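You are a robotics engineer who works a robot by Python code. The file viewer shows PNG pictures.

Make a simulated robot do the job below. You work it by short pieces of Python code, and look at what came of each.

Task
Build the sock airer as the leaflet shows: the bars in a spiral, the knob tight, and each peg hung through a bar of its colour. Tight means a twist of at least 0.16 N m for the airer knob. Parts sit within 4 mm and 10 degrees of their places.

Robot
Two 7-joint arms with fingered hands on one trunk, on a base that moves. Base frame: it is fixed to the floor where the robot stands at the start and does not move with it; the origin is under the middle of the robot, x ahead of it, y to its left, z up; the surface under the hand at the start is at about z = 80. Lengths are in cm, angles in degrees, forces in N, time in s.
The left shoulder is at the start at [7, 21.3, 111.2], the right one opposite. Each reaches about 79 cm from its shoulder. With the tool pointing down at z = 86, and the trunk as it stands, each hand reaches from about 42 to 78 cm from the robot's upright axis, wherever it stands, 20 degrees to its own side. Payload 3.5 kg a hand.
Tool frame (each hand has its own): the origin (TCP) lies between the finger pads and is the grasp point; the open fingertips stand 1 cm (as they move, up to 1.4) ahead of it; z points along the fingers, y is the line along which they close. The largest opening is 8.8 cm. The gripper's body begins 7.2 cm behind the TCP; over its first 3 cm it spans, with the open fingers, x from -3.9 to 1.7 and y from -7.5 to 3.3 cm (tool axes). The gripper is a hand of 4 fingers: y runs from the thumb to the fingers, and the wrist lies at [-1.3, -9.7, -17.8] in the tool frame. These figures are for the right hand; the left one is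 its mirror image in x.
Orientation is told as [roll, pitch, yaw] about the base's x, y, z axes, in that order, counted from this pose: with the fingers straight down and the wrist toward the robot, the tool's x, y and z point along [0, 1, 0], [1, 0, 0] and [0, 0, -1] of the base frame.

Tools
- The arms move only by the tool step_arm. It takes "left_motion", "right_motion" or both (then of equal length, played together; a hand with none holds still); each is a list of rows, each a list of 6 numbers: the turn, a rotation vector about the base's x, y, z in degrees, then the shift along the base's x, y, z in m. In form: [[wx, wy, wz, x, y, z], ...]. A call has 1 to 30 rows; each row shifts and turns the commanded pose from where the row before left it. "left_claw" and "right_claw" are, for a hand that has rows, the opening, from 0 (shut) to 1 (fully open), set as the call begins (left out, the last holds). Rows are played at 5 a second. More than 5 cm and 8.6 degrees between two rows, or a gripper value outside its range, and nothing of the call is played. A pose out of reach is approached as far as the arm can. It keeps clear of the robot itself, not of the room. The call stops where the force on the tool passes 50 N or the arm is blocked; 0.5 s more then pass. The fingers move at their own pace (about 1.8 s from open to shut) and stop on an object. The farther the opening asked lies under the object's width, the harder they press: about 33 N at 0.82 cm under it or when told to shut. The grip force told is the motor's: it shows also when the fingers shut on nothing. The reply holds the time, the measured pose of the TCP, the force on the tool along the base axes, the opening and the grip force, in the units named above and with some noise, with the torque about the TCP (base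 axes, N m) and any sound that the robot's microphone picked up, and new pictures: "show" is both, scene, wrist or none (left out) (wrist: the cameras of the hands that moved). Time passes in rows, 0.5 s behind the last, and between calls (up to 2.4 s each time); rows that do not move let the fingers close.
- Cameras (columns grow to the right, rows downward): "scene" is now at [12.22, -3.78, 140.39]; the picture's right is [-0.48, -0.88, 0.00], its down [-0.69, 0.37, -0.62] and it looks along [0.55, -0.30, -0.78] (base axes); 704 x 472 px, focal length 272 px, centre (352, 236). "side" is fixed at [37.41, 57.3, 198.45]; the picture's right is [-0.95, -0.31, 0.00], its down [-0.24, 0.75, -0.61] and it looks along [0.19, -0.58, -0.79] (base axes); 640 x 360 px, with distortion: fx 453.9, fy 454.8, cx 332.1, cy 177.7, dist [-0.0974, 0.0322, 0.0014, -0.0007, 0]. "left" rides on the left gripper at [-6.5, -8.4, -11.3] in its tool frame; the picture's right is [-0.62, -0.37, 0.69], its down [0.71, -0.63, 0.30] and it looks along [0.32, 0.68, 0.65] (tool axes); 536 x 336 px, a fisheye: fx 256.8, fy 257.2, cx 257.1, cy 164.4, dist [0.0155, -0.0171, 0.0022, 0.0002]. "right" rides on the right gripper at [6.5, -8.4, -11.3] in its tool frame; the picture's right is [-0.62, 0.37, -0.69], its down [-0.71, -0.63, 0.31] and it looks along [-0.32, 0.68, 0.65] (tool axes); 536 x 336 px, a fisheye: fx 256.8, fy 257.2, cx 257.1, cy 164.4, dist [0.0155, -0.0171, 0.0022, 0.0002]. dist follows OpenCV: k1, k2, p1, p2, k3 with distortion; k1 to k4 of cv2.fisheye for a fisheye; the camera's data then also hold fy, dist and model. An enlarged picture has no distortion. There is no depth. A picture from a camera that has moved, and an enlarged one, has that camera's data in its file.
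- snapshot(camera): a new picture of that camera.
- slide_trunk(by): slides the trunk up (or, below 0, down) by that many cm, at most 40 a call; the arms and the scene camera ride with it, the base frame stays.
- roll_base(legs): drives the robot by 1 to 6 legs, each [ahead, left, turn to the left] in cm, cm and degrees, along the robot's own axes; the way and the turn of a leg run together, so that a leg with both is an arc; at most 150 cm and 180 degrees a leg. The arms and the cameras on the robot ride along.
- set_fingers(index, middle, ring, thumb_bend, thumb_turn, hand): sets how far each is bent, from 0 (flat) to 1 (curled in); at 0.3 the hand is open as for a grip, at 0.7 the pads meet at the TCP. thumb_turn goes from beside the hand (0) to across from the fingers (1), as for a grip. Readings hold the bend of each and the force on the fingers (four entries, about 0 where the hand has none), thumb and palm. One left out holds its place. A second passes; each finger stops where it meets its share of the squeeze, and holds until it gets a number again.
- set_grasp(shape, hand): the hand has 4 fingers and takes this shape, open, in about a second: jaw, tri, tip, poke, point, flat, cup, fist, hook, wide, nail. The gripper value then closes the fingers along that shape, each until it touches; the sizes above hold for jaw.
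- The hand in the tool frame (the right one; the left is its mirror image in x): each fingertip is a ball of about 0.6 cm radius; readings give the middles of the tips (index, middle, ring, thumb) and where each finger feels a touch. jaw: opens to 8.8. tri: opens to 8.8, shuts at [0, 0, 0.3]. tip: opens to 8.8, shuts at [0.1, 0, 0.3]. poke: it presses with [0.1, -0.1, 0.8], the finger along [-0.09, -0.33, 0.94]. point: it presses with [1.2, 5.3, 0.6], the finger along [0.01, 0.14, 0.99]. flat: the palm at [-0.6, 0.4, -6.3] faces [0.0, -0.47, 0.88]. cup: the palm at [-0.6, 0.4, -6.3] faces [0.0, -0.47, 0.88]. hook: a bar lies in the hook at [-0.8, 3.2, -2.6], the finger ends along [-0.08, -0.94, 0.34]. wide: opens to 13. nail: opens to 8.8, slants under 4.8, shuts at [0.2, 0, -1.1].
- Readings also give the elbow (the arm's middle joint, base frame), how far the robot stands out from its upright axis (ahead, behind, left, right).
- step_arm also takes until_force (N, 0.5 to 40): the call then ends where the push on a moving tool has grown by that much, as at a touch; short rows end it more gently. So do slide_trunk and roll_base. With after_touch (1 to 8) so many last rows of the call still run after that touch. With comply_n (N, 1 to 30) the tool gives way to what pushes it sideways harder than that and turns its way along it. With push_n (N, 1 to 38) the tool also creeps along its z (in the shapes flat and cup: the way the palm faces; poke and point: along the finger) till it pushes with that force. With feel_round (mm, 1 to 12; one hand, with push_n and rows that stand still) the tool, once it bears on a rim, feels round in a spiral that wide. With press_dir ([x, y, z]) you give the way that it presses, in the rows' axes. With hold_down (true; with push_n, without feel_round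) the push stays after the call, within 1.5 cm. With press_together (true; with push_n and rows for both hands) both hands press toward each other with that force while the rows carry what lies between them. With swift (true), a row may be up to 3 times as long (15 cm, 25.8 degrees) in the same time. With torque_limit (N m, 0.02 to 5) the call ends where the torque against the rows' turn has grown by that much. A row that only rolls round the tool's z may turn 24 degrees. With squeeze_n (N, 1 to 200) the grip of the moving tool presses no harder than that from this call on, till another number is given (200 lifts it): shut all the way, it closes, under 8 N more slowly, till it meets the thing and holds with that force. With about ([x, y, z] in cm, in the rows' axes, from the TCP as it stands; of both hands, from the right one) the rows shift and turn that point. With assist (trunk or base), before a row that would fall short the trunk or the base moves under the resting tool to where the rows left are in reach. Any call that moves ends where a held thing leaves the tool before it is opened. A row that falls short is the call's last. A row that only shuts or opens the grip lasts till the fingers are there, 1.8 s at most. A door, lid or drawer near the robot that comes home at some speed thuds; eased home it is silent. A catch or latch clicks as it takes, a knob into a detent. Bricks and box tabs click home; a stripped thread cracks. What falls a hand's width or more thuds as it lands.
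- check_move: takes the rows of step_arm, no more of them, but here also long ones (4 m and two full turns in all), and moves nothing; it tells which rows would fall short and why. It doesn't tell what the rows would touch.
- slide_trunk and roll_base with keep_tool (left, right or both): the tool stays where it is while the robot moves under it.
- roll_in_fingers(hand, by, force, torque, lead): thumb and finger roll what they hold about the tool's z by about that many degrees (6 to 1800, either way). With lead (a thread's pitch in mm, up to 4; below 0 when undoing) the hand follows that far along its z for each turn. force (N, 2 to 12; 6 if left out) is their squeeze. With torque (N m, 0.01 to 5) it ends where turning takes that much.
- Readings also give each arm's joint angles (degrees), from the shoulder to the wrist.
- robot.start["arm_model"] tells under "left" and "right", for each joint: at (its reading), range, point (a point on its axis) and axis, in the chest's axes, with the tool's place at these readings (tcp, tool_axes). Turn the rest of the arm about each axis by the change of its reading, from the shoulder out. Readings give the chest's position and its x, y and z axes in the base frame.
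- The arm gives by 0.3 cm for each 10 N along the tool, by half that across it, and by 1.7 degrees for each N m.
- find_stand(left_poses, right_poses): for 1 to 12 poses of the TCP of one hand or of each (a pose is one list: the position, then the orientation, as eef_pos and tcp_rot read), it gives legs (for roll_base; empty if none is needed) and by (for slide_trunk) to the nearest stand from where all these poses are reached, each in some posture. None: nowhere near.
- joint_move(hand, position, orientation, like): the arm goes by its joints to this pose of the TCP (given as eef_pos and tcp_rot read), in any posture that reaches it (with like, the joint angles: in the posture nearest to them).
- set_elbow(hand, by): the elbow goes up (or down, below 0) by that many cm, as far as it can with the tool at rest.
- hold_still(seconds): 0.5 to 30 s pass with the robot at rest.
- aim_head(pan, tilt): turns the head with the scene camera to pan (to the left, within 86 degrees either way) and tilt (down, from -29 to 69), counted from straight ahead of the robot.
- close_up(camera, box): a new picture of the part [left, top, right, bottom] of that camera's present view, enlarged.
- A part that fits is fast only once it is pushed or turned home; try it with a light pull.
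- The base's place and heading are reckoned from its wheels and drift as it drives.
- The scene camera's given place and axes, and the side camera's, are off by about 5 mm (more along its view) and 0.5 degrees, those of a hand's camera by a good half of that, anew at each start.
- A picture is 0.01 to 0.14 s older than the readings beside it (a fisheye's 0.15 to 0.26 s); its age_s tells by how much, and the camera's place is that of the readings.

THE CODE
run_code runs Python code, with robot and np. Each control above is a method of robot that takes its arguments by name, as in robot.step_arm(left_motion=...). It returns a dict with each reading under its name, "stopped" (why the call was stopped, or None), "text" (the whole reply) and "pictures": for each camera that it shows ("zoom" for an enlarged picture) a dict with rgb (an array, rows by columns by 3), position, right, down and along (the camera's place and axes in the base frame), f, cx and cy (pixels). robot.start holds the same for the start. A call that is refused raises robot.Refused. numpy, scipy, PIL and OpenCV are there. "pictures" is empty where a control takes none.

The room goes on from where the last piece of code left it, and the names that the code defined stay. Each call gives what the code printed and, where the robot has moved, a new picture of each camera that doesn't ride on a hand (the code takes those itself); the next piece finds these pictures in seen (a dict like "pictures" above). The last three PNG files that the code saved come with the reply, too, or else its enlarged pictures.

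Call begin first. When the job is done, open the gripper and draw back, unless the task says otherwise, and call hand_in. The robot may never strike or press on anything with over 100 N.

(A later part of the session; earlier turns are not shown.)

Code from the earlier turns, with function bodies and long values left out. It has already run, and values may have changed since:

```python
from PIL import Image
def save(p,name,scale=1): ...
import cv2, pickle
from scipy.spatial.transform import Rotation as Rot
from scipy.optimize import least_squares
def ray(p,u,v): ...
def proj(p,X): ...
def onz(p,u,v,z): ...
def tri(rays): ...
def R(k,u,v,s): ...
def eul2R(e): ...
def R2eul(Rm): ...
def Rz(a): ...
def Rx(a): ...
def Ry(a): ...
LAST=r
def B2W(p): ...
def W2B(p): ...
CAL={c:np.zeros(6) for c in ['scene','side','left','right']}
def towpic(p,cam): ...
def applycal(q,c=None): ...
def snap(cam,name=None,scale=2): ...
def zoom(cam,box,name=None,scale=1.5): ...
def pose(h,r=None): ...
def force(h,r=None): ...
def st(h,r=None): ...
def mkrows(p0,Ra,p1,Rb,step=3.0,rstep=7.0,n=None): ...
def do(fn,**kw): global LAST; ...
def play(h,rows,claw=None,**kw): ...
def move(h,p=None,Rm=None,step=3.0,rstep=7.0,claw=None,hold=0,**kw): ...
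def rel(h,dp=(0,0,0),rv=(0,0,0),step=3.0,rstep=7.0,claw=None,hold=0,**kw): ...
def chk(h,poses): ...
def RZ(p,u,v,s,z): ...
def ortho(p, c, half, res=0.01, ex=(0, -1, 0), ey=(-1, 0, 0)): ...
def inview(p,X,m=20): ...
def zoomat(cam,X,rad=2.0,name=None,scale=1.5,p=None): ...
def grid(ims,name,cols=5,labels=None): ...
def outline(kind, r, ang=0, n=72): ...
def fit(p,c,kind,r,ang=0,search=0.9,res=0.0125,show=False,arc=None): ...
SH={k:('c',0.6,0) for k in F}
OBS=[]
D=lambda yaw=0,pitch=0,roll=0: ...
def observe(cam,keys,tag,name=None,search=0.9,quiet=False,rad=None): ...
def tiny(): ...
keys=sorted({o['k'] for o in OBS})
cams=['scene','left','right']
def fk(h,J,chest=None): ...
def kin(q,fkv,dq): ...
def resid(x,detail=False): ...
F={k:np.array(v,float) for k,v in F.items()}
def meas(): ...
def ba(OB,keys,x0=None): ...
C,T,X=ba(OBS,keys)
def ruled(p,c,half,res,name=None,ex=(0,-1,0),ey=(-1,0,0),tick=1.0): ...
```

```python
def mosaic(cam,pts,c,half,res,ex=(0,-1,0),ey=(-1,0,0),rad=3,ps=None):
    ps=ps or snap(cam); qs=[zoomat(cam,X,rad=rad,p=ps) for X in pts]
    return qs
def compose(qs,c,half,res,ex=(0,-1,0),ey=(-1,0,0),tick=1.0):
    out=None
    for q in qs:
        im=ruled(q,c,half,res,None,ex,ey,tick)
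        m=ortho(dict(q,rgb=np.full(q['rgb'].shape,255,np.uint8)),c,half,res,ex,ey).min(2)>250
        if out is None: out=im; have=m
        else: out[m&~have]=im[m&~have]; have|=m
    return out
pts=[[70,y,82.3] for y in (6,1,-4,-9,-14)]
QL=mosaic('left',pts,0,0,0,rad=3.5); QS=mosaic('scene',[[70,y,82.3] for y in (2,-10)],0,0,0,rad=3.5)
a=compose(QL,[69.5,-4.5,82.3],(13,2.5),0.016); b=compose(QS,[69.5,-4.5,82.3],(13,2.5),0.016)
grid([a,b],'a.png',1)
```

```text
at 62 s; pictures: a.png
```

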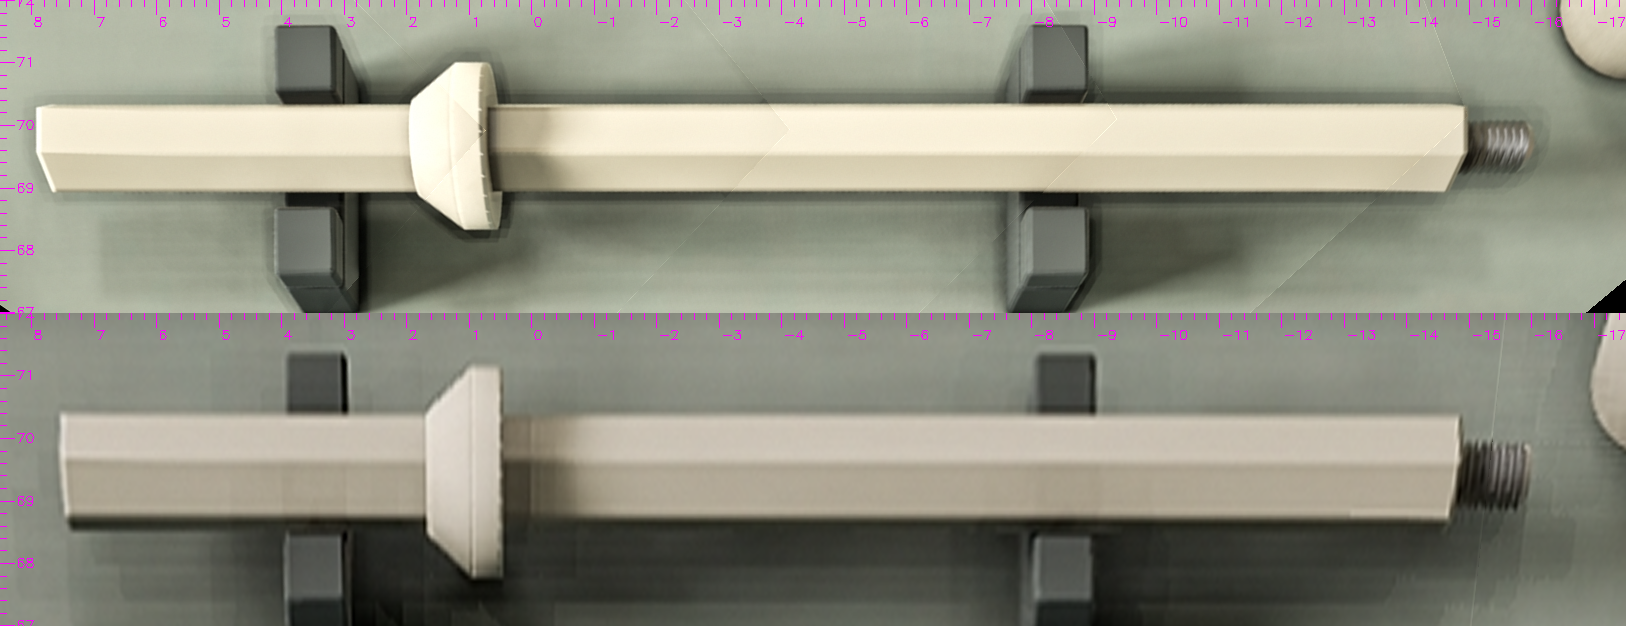

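```python
def hand_h(phi):  # left hand upright, fingers heading phi
    z=np.array([np.cos(np.radians(phi)),np.sin(np.radians(phi)),0]); x=np.array([0,0,-1.]); return np.array([x,np.cross(z,x),z]).T
Rg=D(0,-30); print(Rg)
print(chk('left',[([67,-3.5,87],Rg),([69.9,-3.5,81.9],Rg)]))
print(chk('left',[([69.9,-3.5,88],D(0)),([69.9,-3.5,81.9],D(0))]))
for phi in (-60,-90,-30,0):
    print(phi,chk('left',[([65,-3.5,98],Rg),([54,-4.5,102],hand_h(phi)),([50,-4.5,98],hand_h(phi)),([50,-4.5,92],hand_h(phi))]))
rel('left',claw=0.25,hold=8); st('left'); print(LAST['left_fingertips'],LAST['left_bend'])
snap('left','a.png',2)
p0,Rm=pose('left'); zoomat('right',p0+[-3,0,4],rad=10,name='b.png');
```

```text
[[ 0.    0.87  0.5 ]
 [ 1.    0.    0.  ]
 [ 0.    0.5  -0.87]]
every row is in reach
left fingertips at the last pose, as now bent (base frame): [[69.0, -36.9, 84.0], [69.6, -35.6, 84.0], [69.9, -34.3, 84.2], [61.1, -33.4, 79.1]]
left hand would fall short: row 2 (row 2: joint 3 at its end (1 is at the shoulder); short by 2.1 cm and 0.0 degrees; the last pose is in reach with the trunk moved by -5.0 cm; with assist the robot looks for a place from which the rows are in reach)
left fingertips at the last pose, as now bent (base frame): [[69.5, -37.1, 81.5], [70.1, -35.8, 81.4], [70.6, -34.5, 81.7], [60.4, -33.1, 81.6]]
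-60 every row is in reach
left fingertips at the last pose, as now bent (base frame): [[51.0, -28.2, 92.3], [51.1, -28.3, 90.9], [51.0, -28.0, 89.5], [41.2, -29.7, 91.8]]
-90 every row is in reach
left fingertips at the last pose, as now bent (base frame): [[50.6, -30.7, 92.3], [50.7, -30.8, 90.9], [50.8, -30.6, 89.5], [41.4, -27.1, 91.8]]
-30 every row is in reach
left fingertips at the last pose, as now bent (base frame): [[50.0, -25.8, 92.3], [50.2, -25.8, 90.9], [50.0, -25.6, 89.5], [42.3, -32.0, 91.8]]
0 left hand would fall short: row 2, 3, 4 (row 2: joint 6 at its end (1 is at the shoulder); short by 3.6 cm and 31.0 degrees; no clear posture reaches the last pose from here; it does with the base -10.0 cm ahead and 0.0 to the left; it does with the tool turned by [0.0, 0.0, -30.0] degrees about the base axes; with assist the robot looks for a place from which the rows are in reach)
left fingertips at the last pose, as now bent (base frame): [[48.0, -24.3, 92.3], [48.2, -24.2, 90.9], [47.9, -24.1, 89.5], [44.5, -33.5, 91.8]]
left pos [66.09  3.87 96.35] eul [ 0.3 -0.1  0.3] F [ 0.4 -0.1 -1. ] T [ 0.01 -0.02  0.  ] gap 2.43 grip 0.1 ff [0.1, 0.0, 0.0, 0.0, 0.1, 0.0] | stop: None
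   > left joints allow a turn about the tool's z of: [80.0, -20.0]
[[-0.5, 1.72, 0.31], [0.89, 1.68, 0.37], [2.34, 1.79, 0.02], [0.05, -1.8, 0.24]] [0.6, 0.61, 0.6, 0.59, 1.0]
Traceback (most recent call last):
  File "code21", line 11, in <module>
    p0,Rm=pose('left'); zoomat('right',p0+[-3,0,4],rad=10,name='b.png');
                        ~~~~~~^^^^^^^^^^^^^^^^^^^^^^^^^^^^^^^^^^^^^^^^^
  File "code10", line 25, in zoomat
    return zoom(cam,[int(round(b)) for b in box],name,scale)
  File "code9", line 21, in zoom
    p=towpic(robot.close_up(camera=cam,box=box)['pictures']['zoom'],cam)
             ~~~~~~~~~~~~~~^^^^^^^^^^^^^^^^^^^^
Refused: -31 is not a number from 0 to 336
at 66 s; pictures: scene, side, a.png
```

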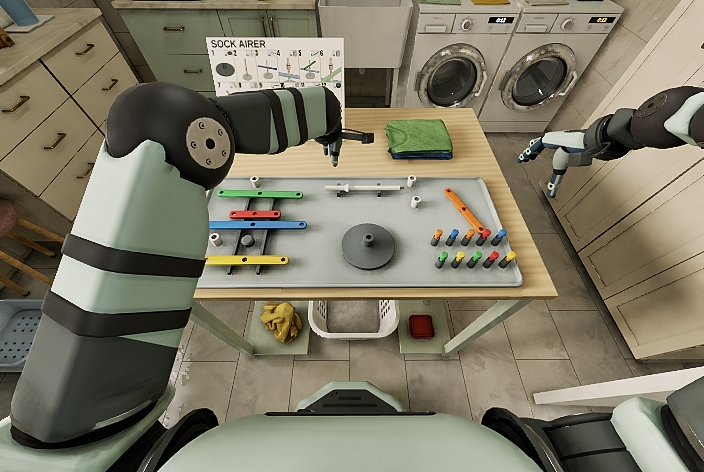

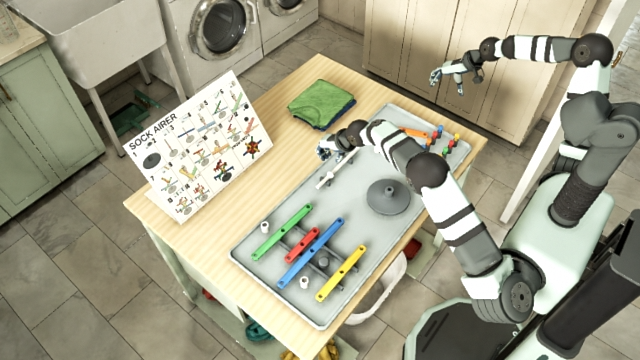

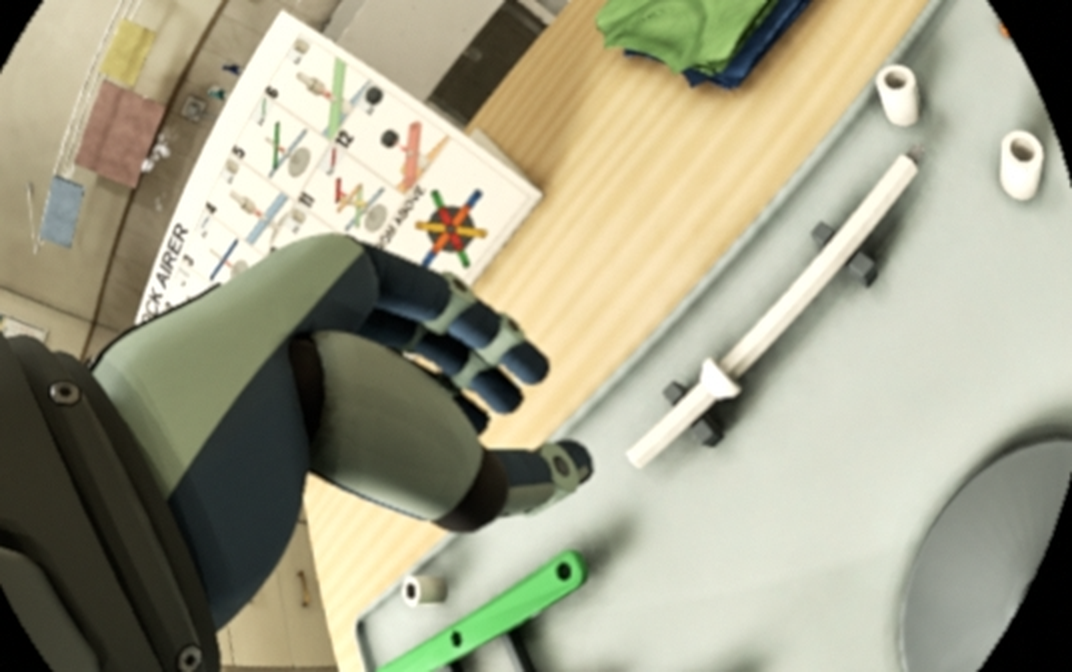

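```python
move('left',[55,-2,106],hand_h(-60),hold=2); st('left'); print(LAST['left_joint angles'],LAST['left_elbow'])
p0,Rm=pose('left')
q=zoomat('scene',p0-Rm[:,2]*7,rad=12)
a=ruled(q,p0-Rm[:,2]*8,(13,13),0.03,'a.png',ex=Rm[:,2],ey=-Rm[:,1]);
```

```text
left pos [ 54.89  -2.03 105.88] eul [-90.2   0.   30.2] F [-0.5  0.5 -0.2] T [0.02 0.02 0.  ] gap 2.43 grip 0.1 ff [0.0, 0.0, 0.0, 0.1, 0.0, 0.0] | stop: None
   > left joints allow a turn about the tool's z of: [0.0, 0.0]
[119.1, 18.5, 34.5, 120.0, -41.2, 66.5, 11.5] [41.96, 9.11, 122.77]
at 70 s; pictures: scene, side, a.png
```

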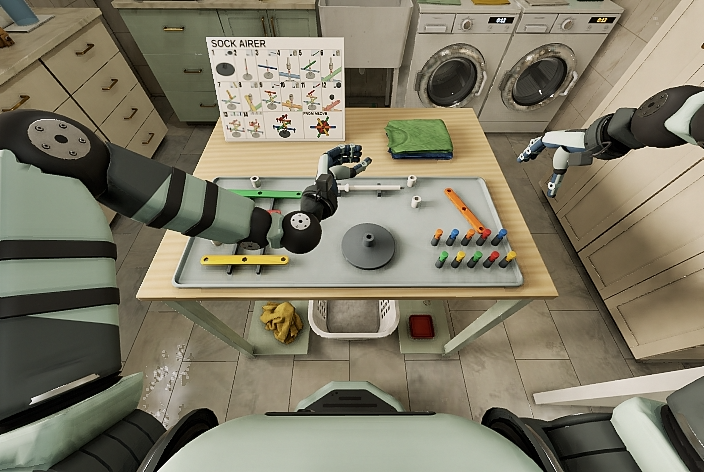

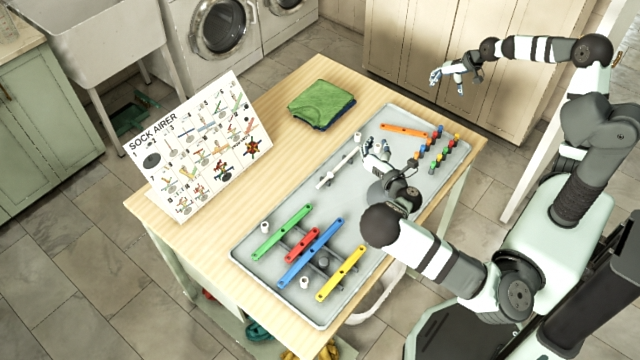

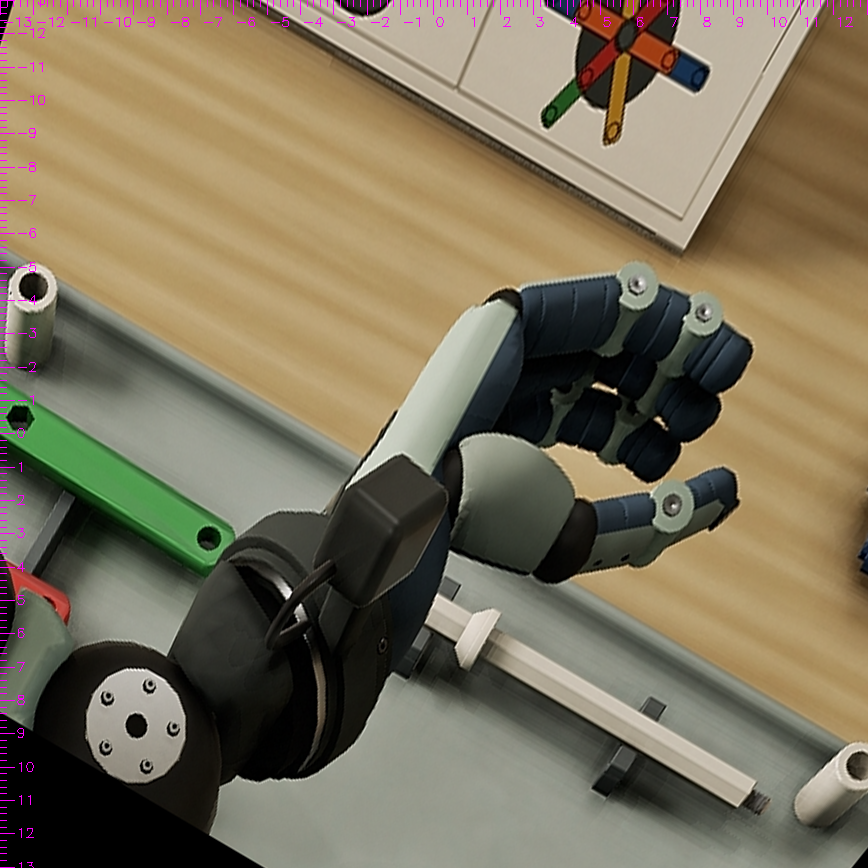

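```python
Rg=D(0,-27)
pc=np.array([69.88,-3.6,81.85]); pg=pc-Rg[:,2]*0.25
move('left',[64,-3.6,97],Rg,claw=0.205); move('left',pg-Rg[:,2]*5,Rg,hold=2); st('left'); print(LAST['left_fingertips'])
snap('left','b.png',2)
QL=mosaic('left',[[70,y,81.9] for y in (-4,-9,-14)],0,0,0,rad=3.5)
a=compose(QL,[69.9,-9,81.85],(8,3),0.016); grid([a],'a.png',1); print(QL[0]['position'])
```

```text
left pos [67.49 -3.3  86.66] eul [  0.  -27.1   0.1] F [-0.2  0.7  0.2] T [-0.01 -0.01  0.03] gap 1.74 grip 0.0 ff [0.1, 0.1, 0.0, 0.0, 0.0, 0.1] | stop: None
   > left joints allow a turn about the tool's z of: [100.0, -30.0]
[[-0.46, 1.54, 0.31], [0.94, 1.49, 0.26], [2.29, 1.57, 0.01], [-0.01, -1.66, 0.34]]
[55.18 -9.73 92.56]
at 74 s; pictures: scene, side, b.png, a.png
```

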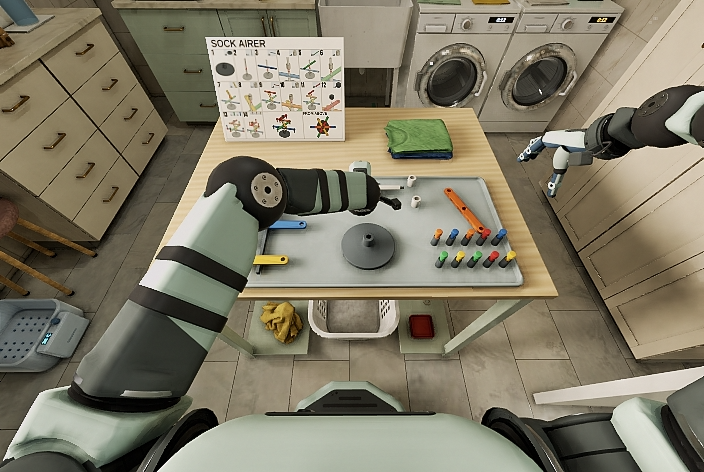

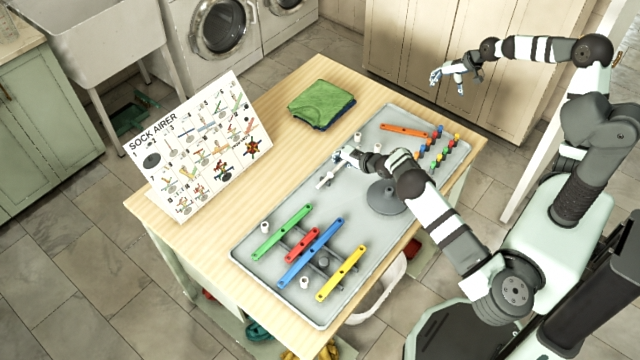

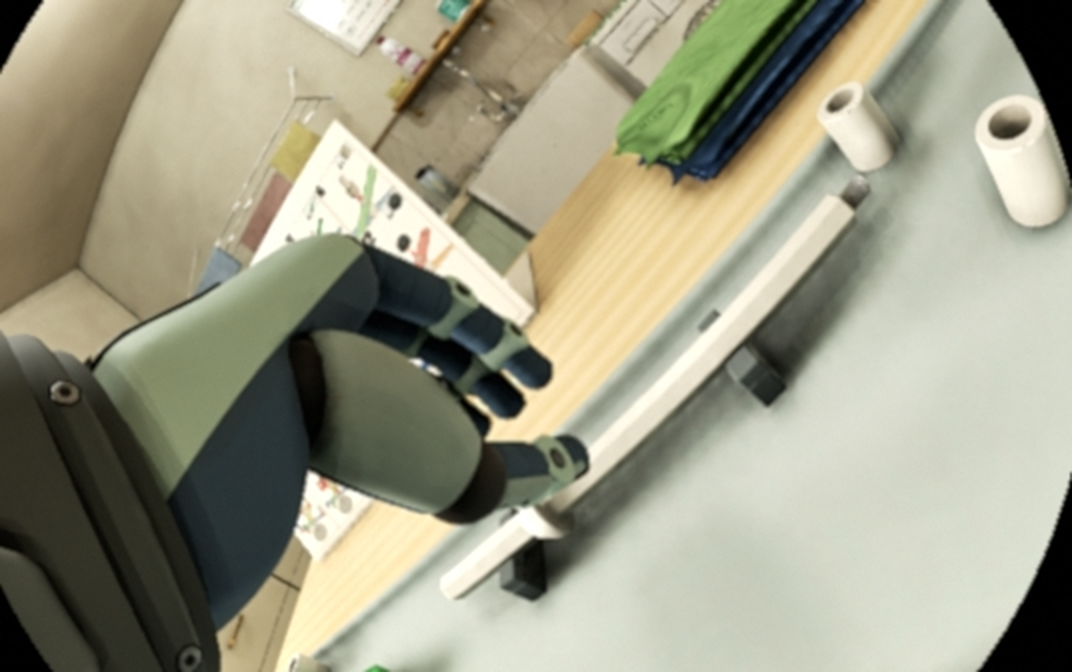

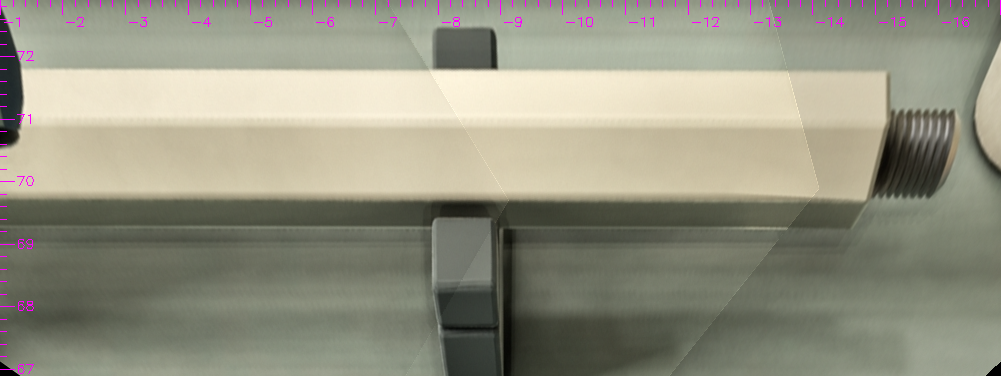

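```python
def locate(cam,keys,search=0.7,name=None):
    ps=snap(cam); ob=[];ims=[]
    for k in keys:
        if not inview(ps,F[k]): continue
        try: q=zoomat(cam,F[k],p=ps,rad=1.5)
        except robot.Refused: continue
        if q['f']<400: continue
        o=fit(q,F[k],*SH[k],search=search,show=True)
        if o is not None: ims.append(o.pop('im'))
        if o is not None and o['q']>0.7 and abs(o['r']-SH[k][1])<0.04: o['k']=k; ob.append(o)
    if name: grid(ims,name)
    def rs(c):
        out=[]
        for o in ob:
            q=applycal(dict(o['p']),CAL[cam]+c); oo,d=ray(q,*o['uv']); v=F[o['k']]-oo; out+=list((v-(v@d)*d)/0.01)
        return np.r_[out,c/np.array([.08]*3+[.12]*3)]
    s=least_squares(rs,np.zeros(6)); 
    print('locate',cam,[(o['k'],(o['X']-F[o['k']])[:2].round(2).tolist()) for o in ob],'adj',s.x,'cost %.1f'%s.cost)
    return s.x
def adj(q,c): return applycal(q,CAL[q['cam']]+c)
c=locate('left',['sp2','sp3','sp1','g2','g1','o0'],search=1.0,name='b.png')
QL=[adj(q,c) for q in QL]
a=compose(QL,[69.9,-9,81.85],(8,3),0.016); grid([a],'a.png',1); print(QL[0]['position'])
```

```text
locate left [('sp2', [0.47, -0.01])] adj [ 0.16  0.04 -0.11  0.01  0.15  0.07] cost 4.3
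[55.06 -9.84 92.44]
at 74 s; pictures: b.png, a.png
```

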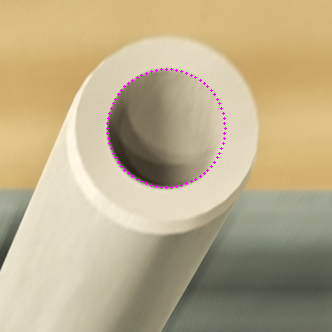

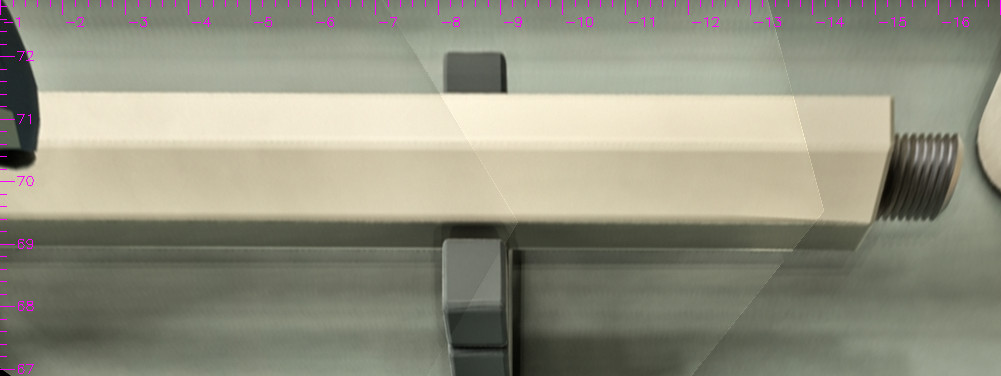

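```python
rel('left',(2.25,-0.2,-4.24),step=0.5,until_force=3); st('left'); print(LAST['left_fingertips'])
p0,Rm=pose('left'); zoomat('left',p0,rad=4,name='a.png',scale=1.5);
```

```text
left pos [69.76 -3.59 82.47] eul [ -0.2 -27.    0.1] F [-0.2 -0.1 -0.7] T [ 0.04 -0.01  0.02] gap 1.74 grip 0.1 ff [0.1, 0.1, 0.0, 0.0, 0.0, 0.1] | stop: None
   > left joints allow a turn about the tool's z of: [80.0, -20.0]
[[-0.46, 1.54, 0.31], [0.94, 1.49, 0.26], [2.29, 1.57, 0.01], [-0.01, -1.66, 0.34]]
at 77 s; pictures: scene, side, a.png
```

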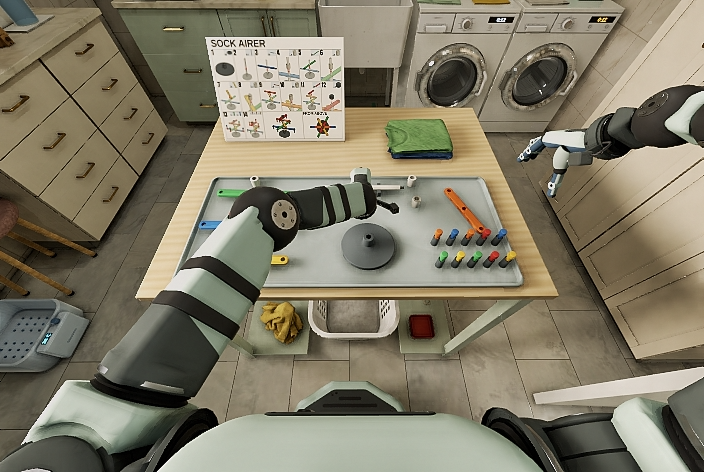

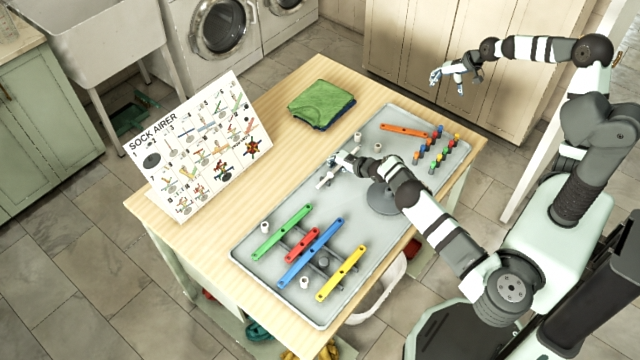

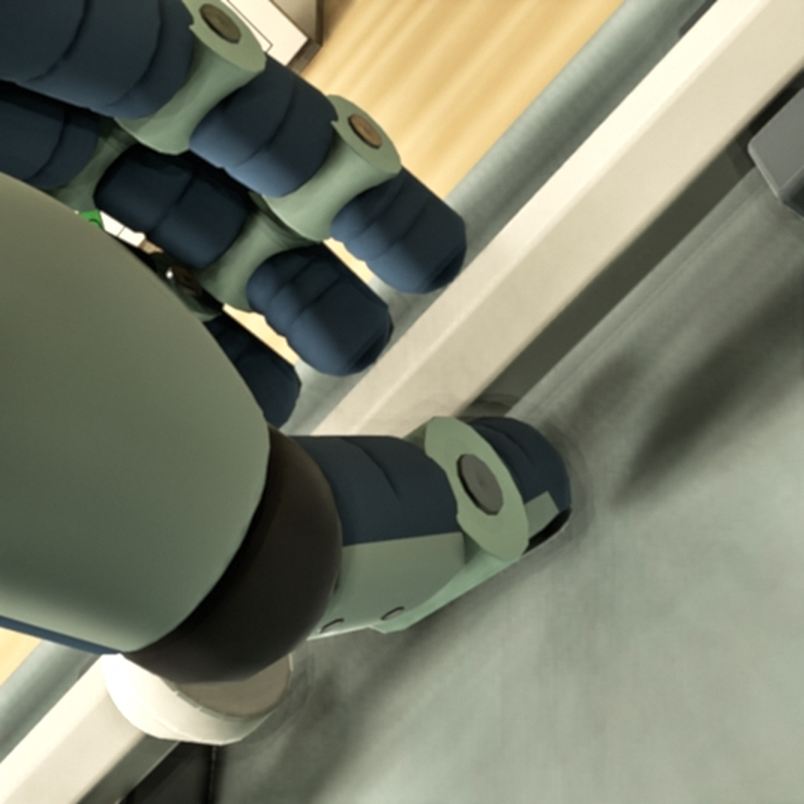

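```python
rel('left',claw=0,hold=6,squeeze_n=20); st('left'); print(LAST['left_fingertips'])
print(LAST['text'][:900])
p0,Rm=pose('left'); zoomat('left',p0,rad=4,name='a.png',scale=1.5);
```

```text
left pos [69.76 -3.61 82.51] eul [  0. -27.   0.] F [-1.1 -0.7  1.5] T [ 0.05 -0.01 -0.03] gap 0.71 grip 20.1 ff [10.4, 4.5, 4.0, 0.0, 19.5, 0.0] | stop: None
   > left joints allow a turn about the tool's z of: [80.0, -20.0]
[[-0.5, 0.92, 0.31], [0.82, 0.86, 0.3], [2.28, 0.75, 0.07], [0.06, -1.0, 0.25]]
clock: 79.0
left_eef_pos: [64.92, -34.87, 82.51]
left_tcp_rot: [0.0, -27.0, -20.7]
left_force: [-1.3, -0.3, 1.5]
left_mean force: [-0.38, 0.33, 0.41]
left_ft_torque: [0.04, -0.03, -0.03]
left_finger_gap: 0.71
left_gripper_force: 20.1
left_shape: jaw
left_bend: [0.68, 0.68, 0.68, 0.65, 1.0]
left_finger forces: [10.4, 4.5, 4.0, 0.0, 19.5, 0.0]
left_fingertips: [[-0.5, 0.92, 0.31], [0.82, 0.86, 0.3], [2.28, 0.75, 0.07], [0.06, -1.0, 0.25]]
left_touch: [[-0.55, 0.54, 0.38], [0.89, 0.47, 0.29], [2.29, 0.35, 0.08], [-0.03, -0.63, 0.22]]
left_joint angles: [94.7, -15.6, 37.9, 51.7, 34.5, 29.5, -10.3]
left_elbow: [37.36, -7.91, 110.88]
right_eef_pos: [36.75, -59.17, 103.87]
right_tcp_rot: [0.1, 0.1, -10.5]
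right_force: [0.6, 0.8, 0.5]
right_mean force: [0.16, 0.14, 0.04]
right_ft_torque: [0.01, 0.02, -0.01]
right_finger_gap: 8.77
right_gripper_force: 0.0
right_shape: jaw
right_bend: [0.3, 0.3, 0
at 79 s; pictures: scene, side, a.png
```

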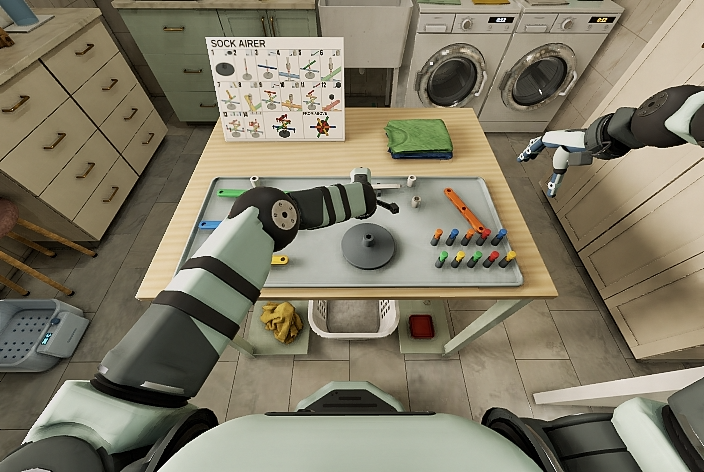

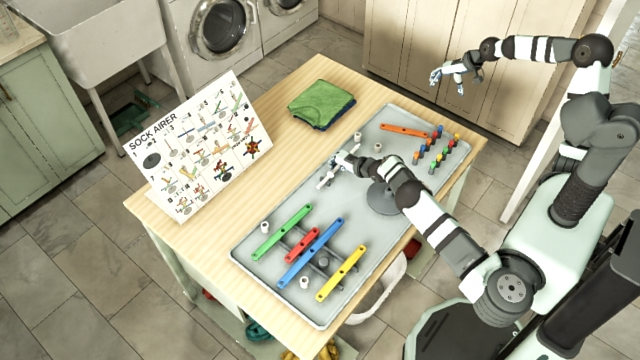

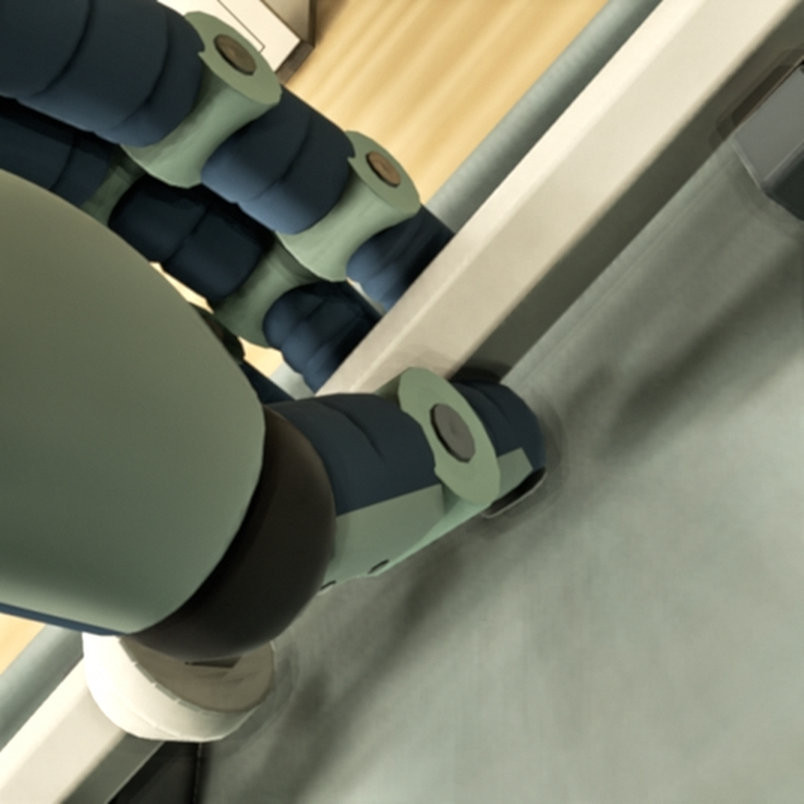

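```python
rel('left',(0,0,3),step=0.6); st('left'); print(LAST['left_touch'])
move('left',[64,-3.6,100],Rg,step=2.5); 
move('left',[51,-4.5,102],hand_h(-60),step=2,rstep=6,hold=2); st('left'); print(LAST['left_touch'],LAST['left_joint angles'])
snap('left','a.png',2);
```

```text
left pos [69.66 -3.48 85.41] eul [ -0.1 -27.1   0.2] F [-0.7  0.1 -1. ] T [-0.01 -0.01 -0.01] gap 0.75 grip 19.9 ff [11.8, 4.5, 1.7, 0.0, 18.0, 0.0] | stop: None
   > left joints allow a turn about the tool's z of: [90.0, -30.0]
[[-0.24, 0.63, 0.32], [0.84, 0.41, 0.4], [2.18, 0.16, -0.07], [-0.14, -0.54, 0.21]]
left pos [ 50.89  -4.5  102.22] eul [-90.1  -0.3  29.6] F [ 0.6  0.4 -0.4] T [0.   0.   0.03] gap 0.62 grip 19.8 ff [11.8, 4.0, 3.5, 0.0, 19.3, 0.1] | stop: None
   > left joints allow a turn about the tool's z of: [0.0, 0.0]
[[-0.67, 0.63, 0.28], [0.82, 0.52, 0.29], [2.23, 0.4, 0.0], [0.0, -0.7, 0.17]] [128.8, -10.7, 15.3, 123.3, -48.1, 82.6, 36.7]
at 86 s; pictures: scene, side, a.png
```

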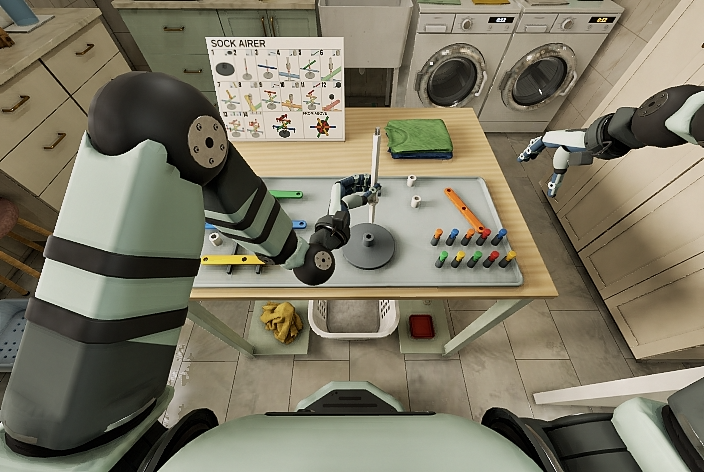

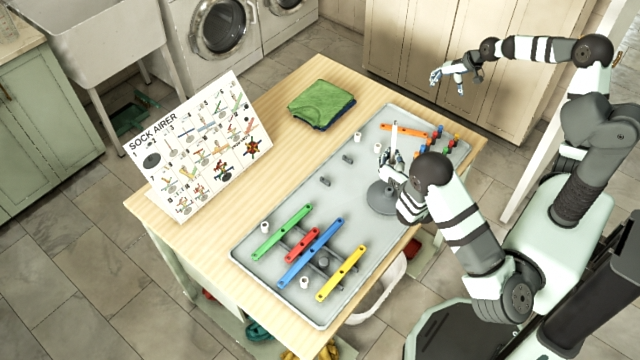

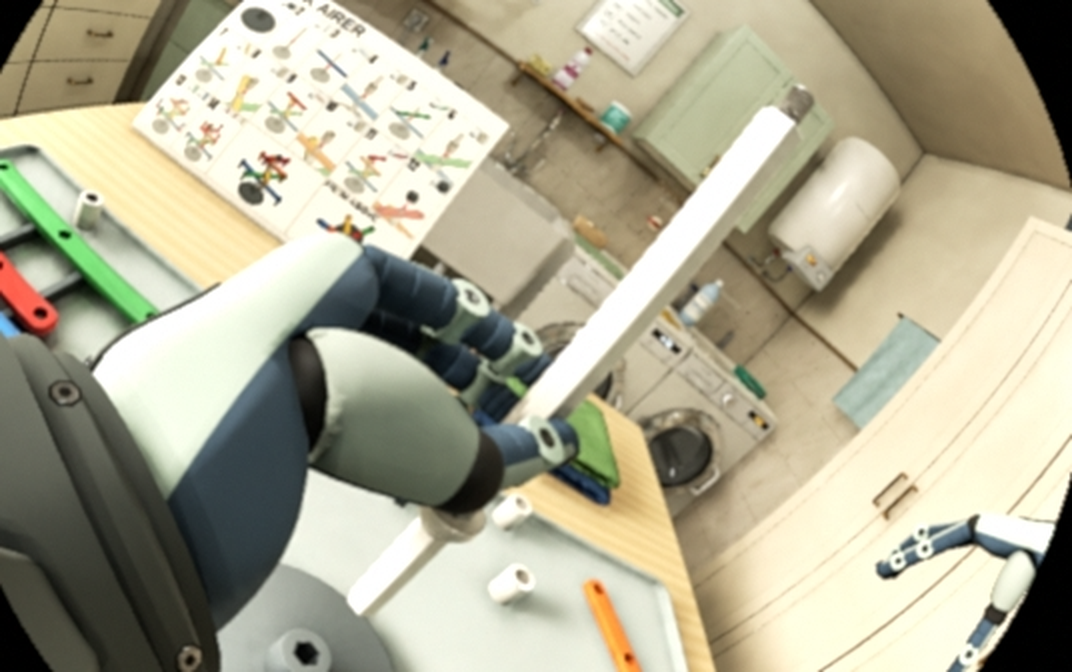

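```python
CT={'right':(np.array([6.5,-8.4,-11.3]),np.array([[-0.62,0.37,-0.69],[-0.71,-0.63,0.31],[-0.32,0.68,0.65]]).T),
    'left':(np.array([-6.5,-8.4,-11.3]),np.array([[-0.62,-0.37,0.69],[0.71,-0.63,0.30],[0.32,0.68,0.65]]).T)}
def lookpose(h,cpos,target,Rn,dcam=None):
    if dcam is None: dcam=np.array([-0.38 if h=='right' else 0.38,-0.12,1])
    d=Rn@CT[h][1]@dcam; d/=np.linalg.norm(d); w=np.array(target,float)-cpos; w/=np.linalg.norm(w)
    ax=np.cross(d,w); Rm=Rot.from_rotvec(ax/np.linalg.norm(ax)*np.arccos(d@w)).as_matrix()@Rn
    return np.array(cpos)-Rm@CT[h][0],Rm
pr,Rr=lookpose('right',np.array([47,-36,101.]),[50,-4.5,93],Rz(80)@D(0,-30)); print(pr,R2eul(Rr))
print(chk('right',[(pr,Rr)]))
```

```text
[ 54.79 -22.99  97.74] [  1.95 -40.69  82.87]
every row is in reach
right fingertips at the last pose, as now bent (base frame): [[45.4, -44.0, 100.9], [46.7, -44.5, 100.8], [47.9, -45.3, 101.0], [42.3, -50.9, 94.5]]
at 86 s; pictures: scene, side
```

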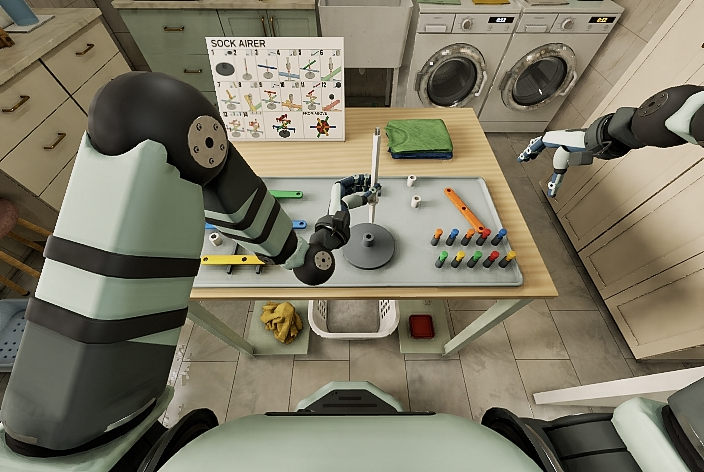

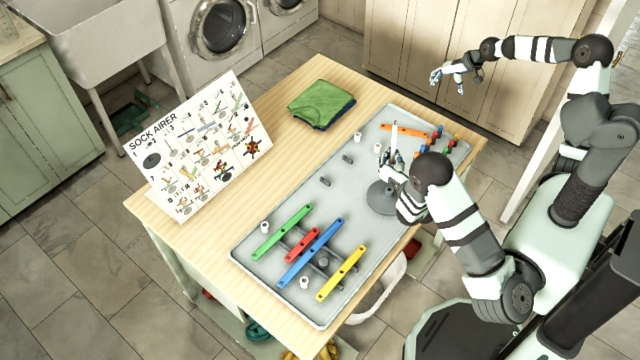

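```python
move('right',pr,Rr,hold=2); st('right')
rel('left',(0,0,-3.5),hold=2); st('left')
snap('right','a.png',2)
zoomat('scene',[50.5,-4.5,97],rad=12,name='b.png');
```

```text
right pos [ 54.76 -22.86  97.73] eul [  2.1 -40.8  82.8] F [-0.2 -0.2  0. ] T [-0.03 -0.01 -0.01] gap 8.77 grip 0.1 ff [0.1, 0.1, 0.0, 0.1, 0.0, 0.1] | stop: None
   > right joints allow a turn about the tool's z of: [240.0, 0.0]
left pos [51.06 -4.44 98.79] eul [-90.1  -0.3  29.6] F [-0.2  0.  -0.2] T [-0.02 -0.02 -0.02] gap 0.57 grip 20.1 ff [10.4, 4.9, 2.9, 0.1, 18.2, 0.1] | stop: None
   > left joints allow a turn about the tool's z of: [0.0, -10.0]
at 91 s; pictures: scene, side, a.png, b.png
```

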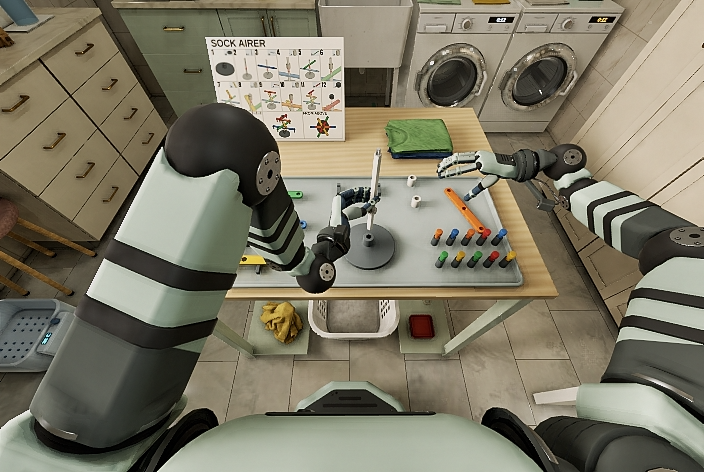

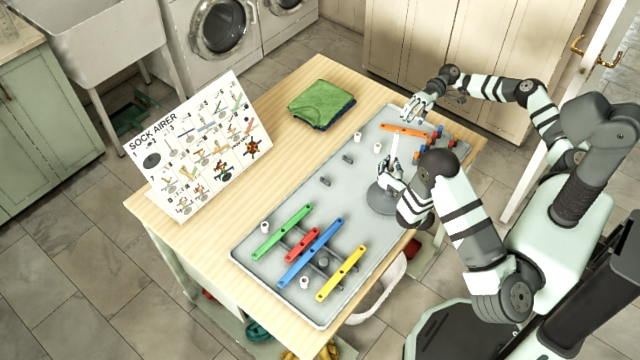

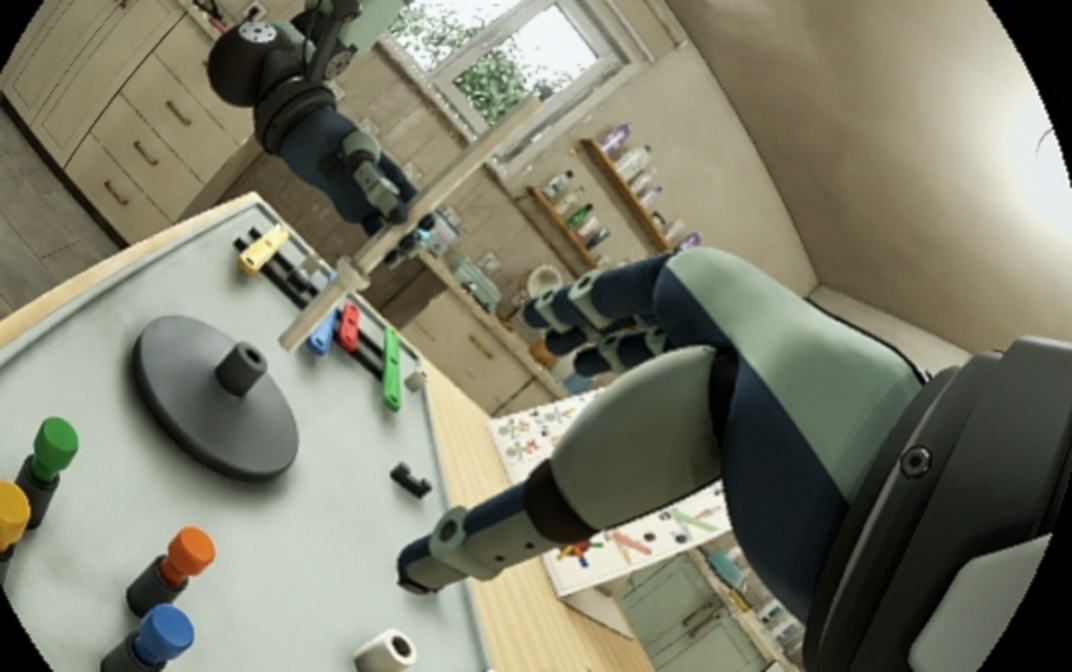

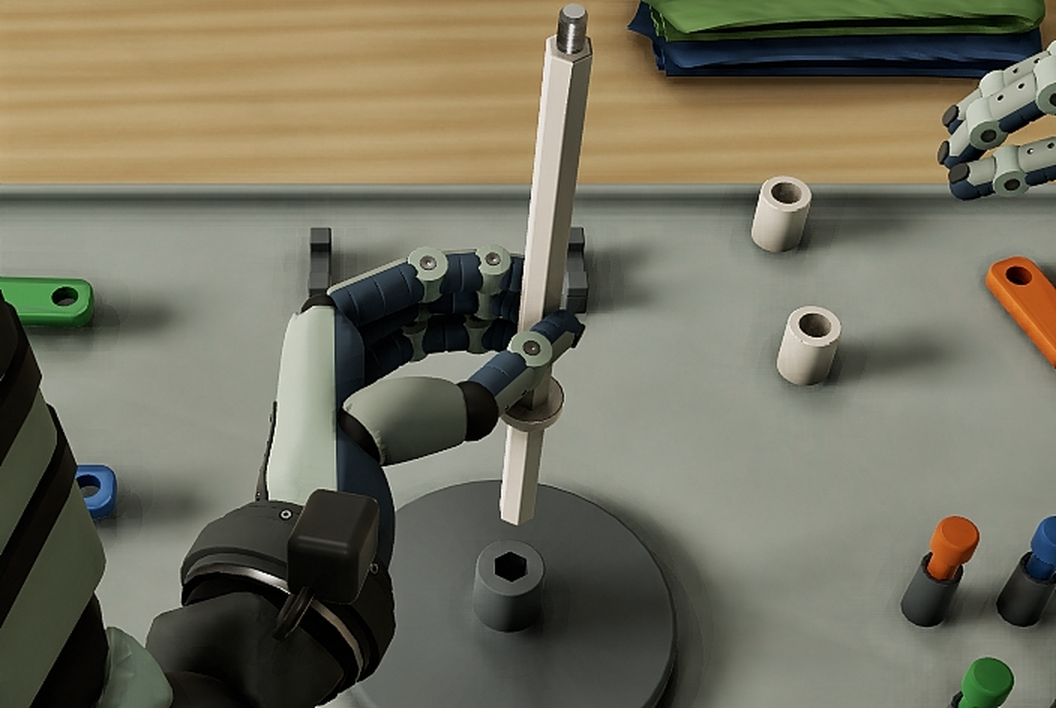

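```python
def vplane(q,c):
    d=np.array(c,float)-q['position']; d[2]=0; d/=np.linalg.norm(d); return np.array([d[1],-d[0],0]),d
def vview(cam,c,zs,half=2.0,res=0.01,a=None,hz=None,rad=2.5):
    ps=snap(cam); ex,d=vplane(ps,c); ims=[]
    for z in zs:
        X=np.array([c[0],c[1],z]); q=zoomat(cam,X,rad=rad,p=ps)
        if a is not None: q=adj(q,a)
        im=ruled(q,X,(half,hz or half),res,None,ex=ex,ey=(0,0,-1)); 
        if abs(ex).max()>0.999: pass
        w=int(round(half/res)); im[::6,w]=(255,0,255); ims.append(im)
    return ims,ex
def ruled(p,c,half,res,name=None,ex=(0,-1,0),ey=(-1,0,0),tick=1.0):
    im=ortho(p,c,half,res,ex,ey).copy(); hx,hy=(half,half) if np.isscalar(half) else half
    ex=np.array(ex,float);ey=np.array(ey,float); c=np.array(c,float)
    for axv,hh,horiz in((ex,hx,True),(ey,hy,False)):
        k=np.abs(axv).argmax(); sg=np.sign(axv[k]); al=abs(axv[k])>0.999999; c0=c[k] if al else 0; sg=sg if al else 1
        for v in np.arange(np.ceil((c0-hh)/tick*5),np.floor((c0+hh)/tick*5)+1):
            val=v*tick/5; px=int(round((sg*(val-c0)+hh)/res)); big=v%5==0; L=14 if big else 6
            if horiz:
                cv2.line(im,(px,0),(px,L),(255,0,255),1)
                if big: cv2.putText(im,'%g'%round(val,2),(px+2,26),0,0.45,(255,0,255),1)
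            else:
                cv2.line(im,(0,px),(L,px),(255,0,255),1)
                if big: cv2.putText(im,'%g'%round(val,2),(16,px+4),0,0.45,(255,0,255),1)
    if name: Image.fromarray(im).save(name)
    return im
aR=locate('right',['sock','g2','b2','y2','r2']); aS=locate('scene',['sock','sp2','sp3','o0','o1','g2'])
i1,exS=vview('scene',F['sock'],[85.5,89,109.5],a=aS); i2,exR=vview('right',F['sock'],[85.5,89,109.5],a=aR)
grid(i1+i2,'a.png',3); print(exS,exR)
```

```text
locate right [('sock', [-0.0, 0.4]), ('g2', [0.0, 0.38]), ('b2', [-0.0, 0.5]), ('y2', [-0.09, 0.66]), ('r2', [0.0, 0.54])] adj [-0.07  0.04 -0.14 -0.06  0.07 -0.26] cost 5.3
locate scene [('sock', [0.0, 0.01]), ('sp2', [0.01, 0.01]), ('sp3', [-0.0, 0.01]), ('o0', [-0.01, 0.01]), ('o1', [0.01, 0.01]), ('g2', [-0.0, 0.01])] adj [-0.01 -0.   -0.01 -0.    0.01  0.01] cost 0.8
[-0.12 -0.99  0.  ] [ 0.99 -0.11  0.  ]
at 91 s; pictures: a.png
```

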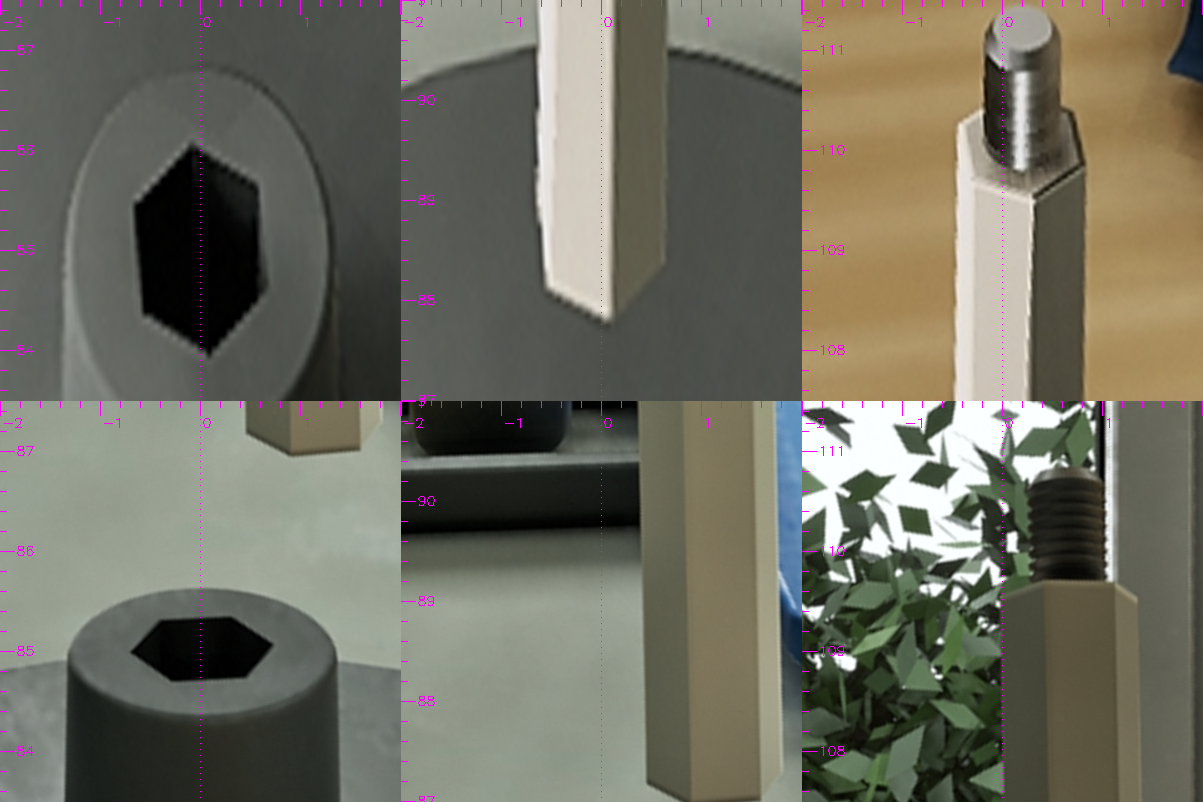

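```python
rel('left',(-0.88,0.21,-1.6),(-0.29,1.21,-2),step=0.5,hold=2); st('left')
def polelook(zs=[85.6,108]):
    i1,exS=vview('scene',F['sock'],zs,a=aS,half=1.6,res=0.007); i2,exR=vview('right',F['sock'],zs,a=aR,half=1.6,res=0.007)
    grid(i1+i2,'a.png',len(zs))
polelook()
```

```text
left pos [50.23 -4.33 96.99] eul [-89.8   1.   27.9] F [ 0.4  0.9 -1. ] T [-0.01 -0.    0.  ] gap 0.59 grip 20.1 ff [12.4, 4.5, 1.9, 0.0, 18.9, 0.0] | stop: None
   > left joints allow a turn about the tool's z of: [0.0, -10.0]
at 94 s; pictures: scene, side, a.png
```

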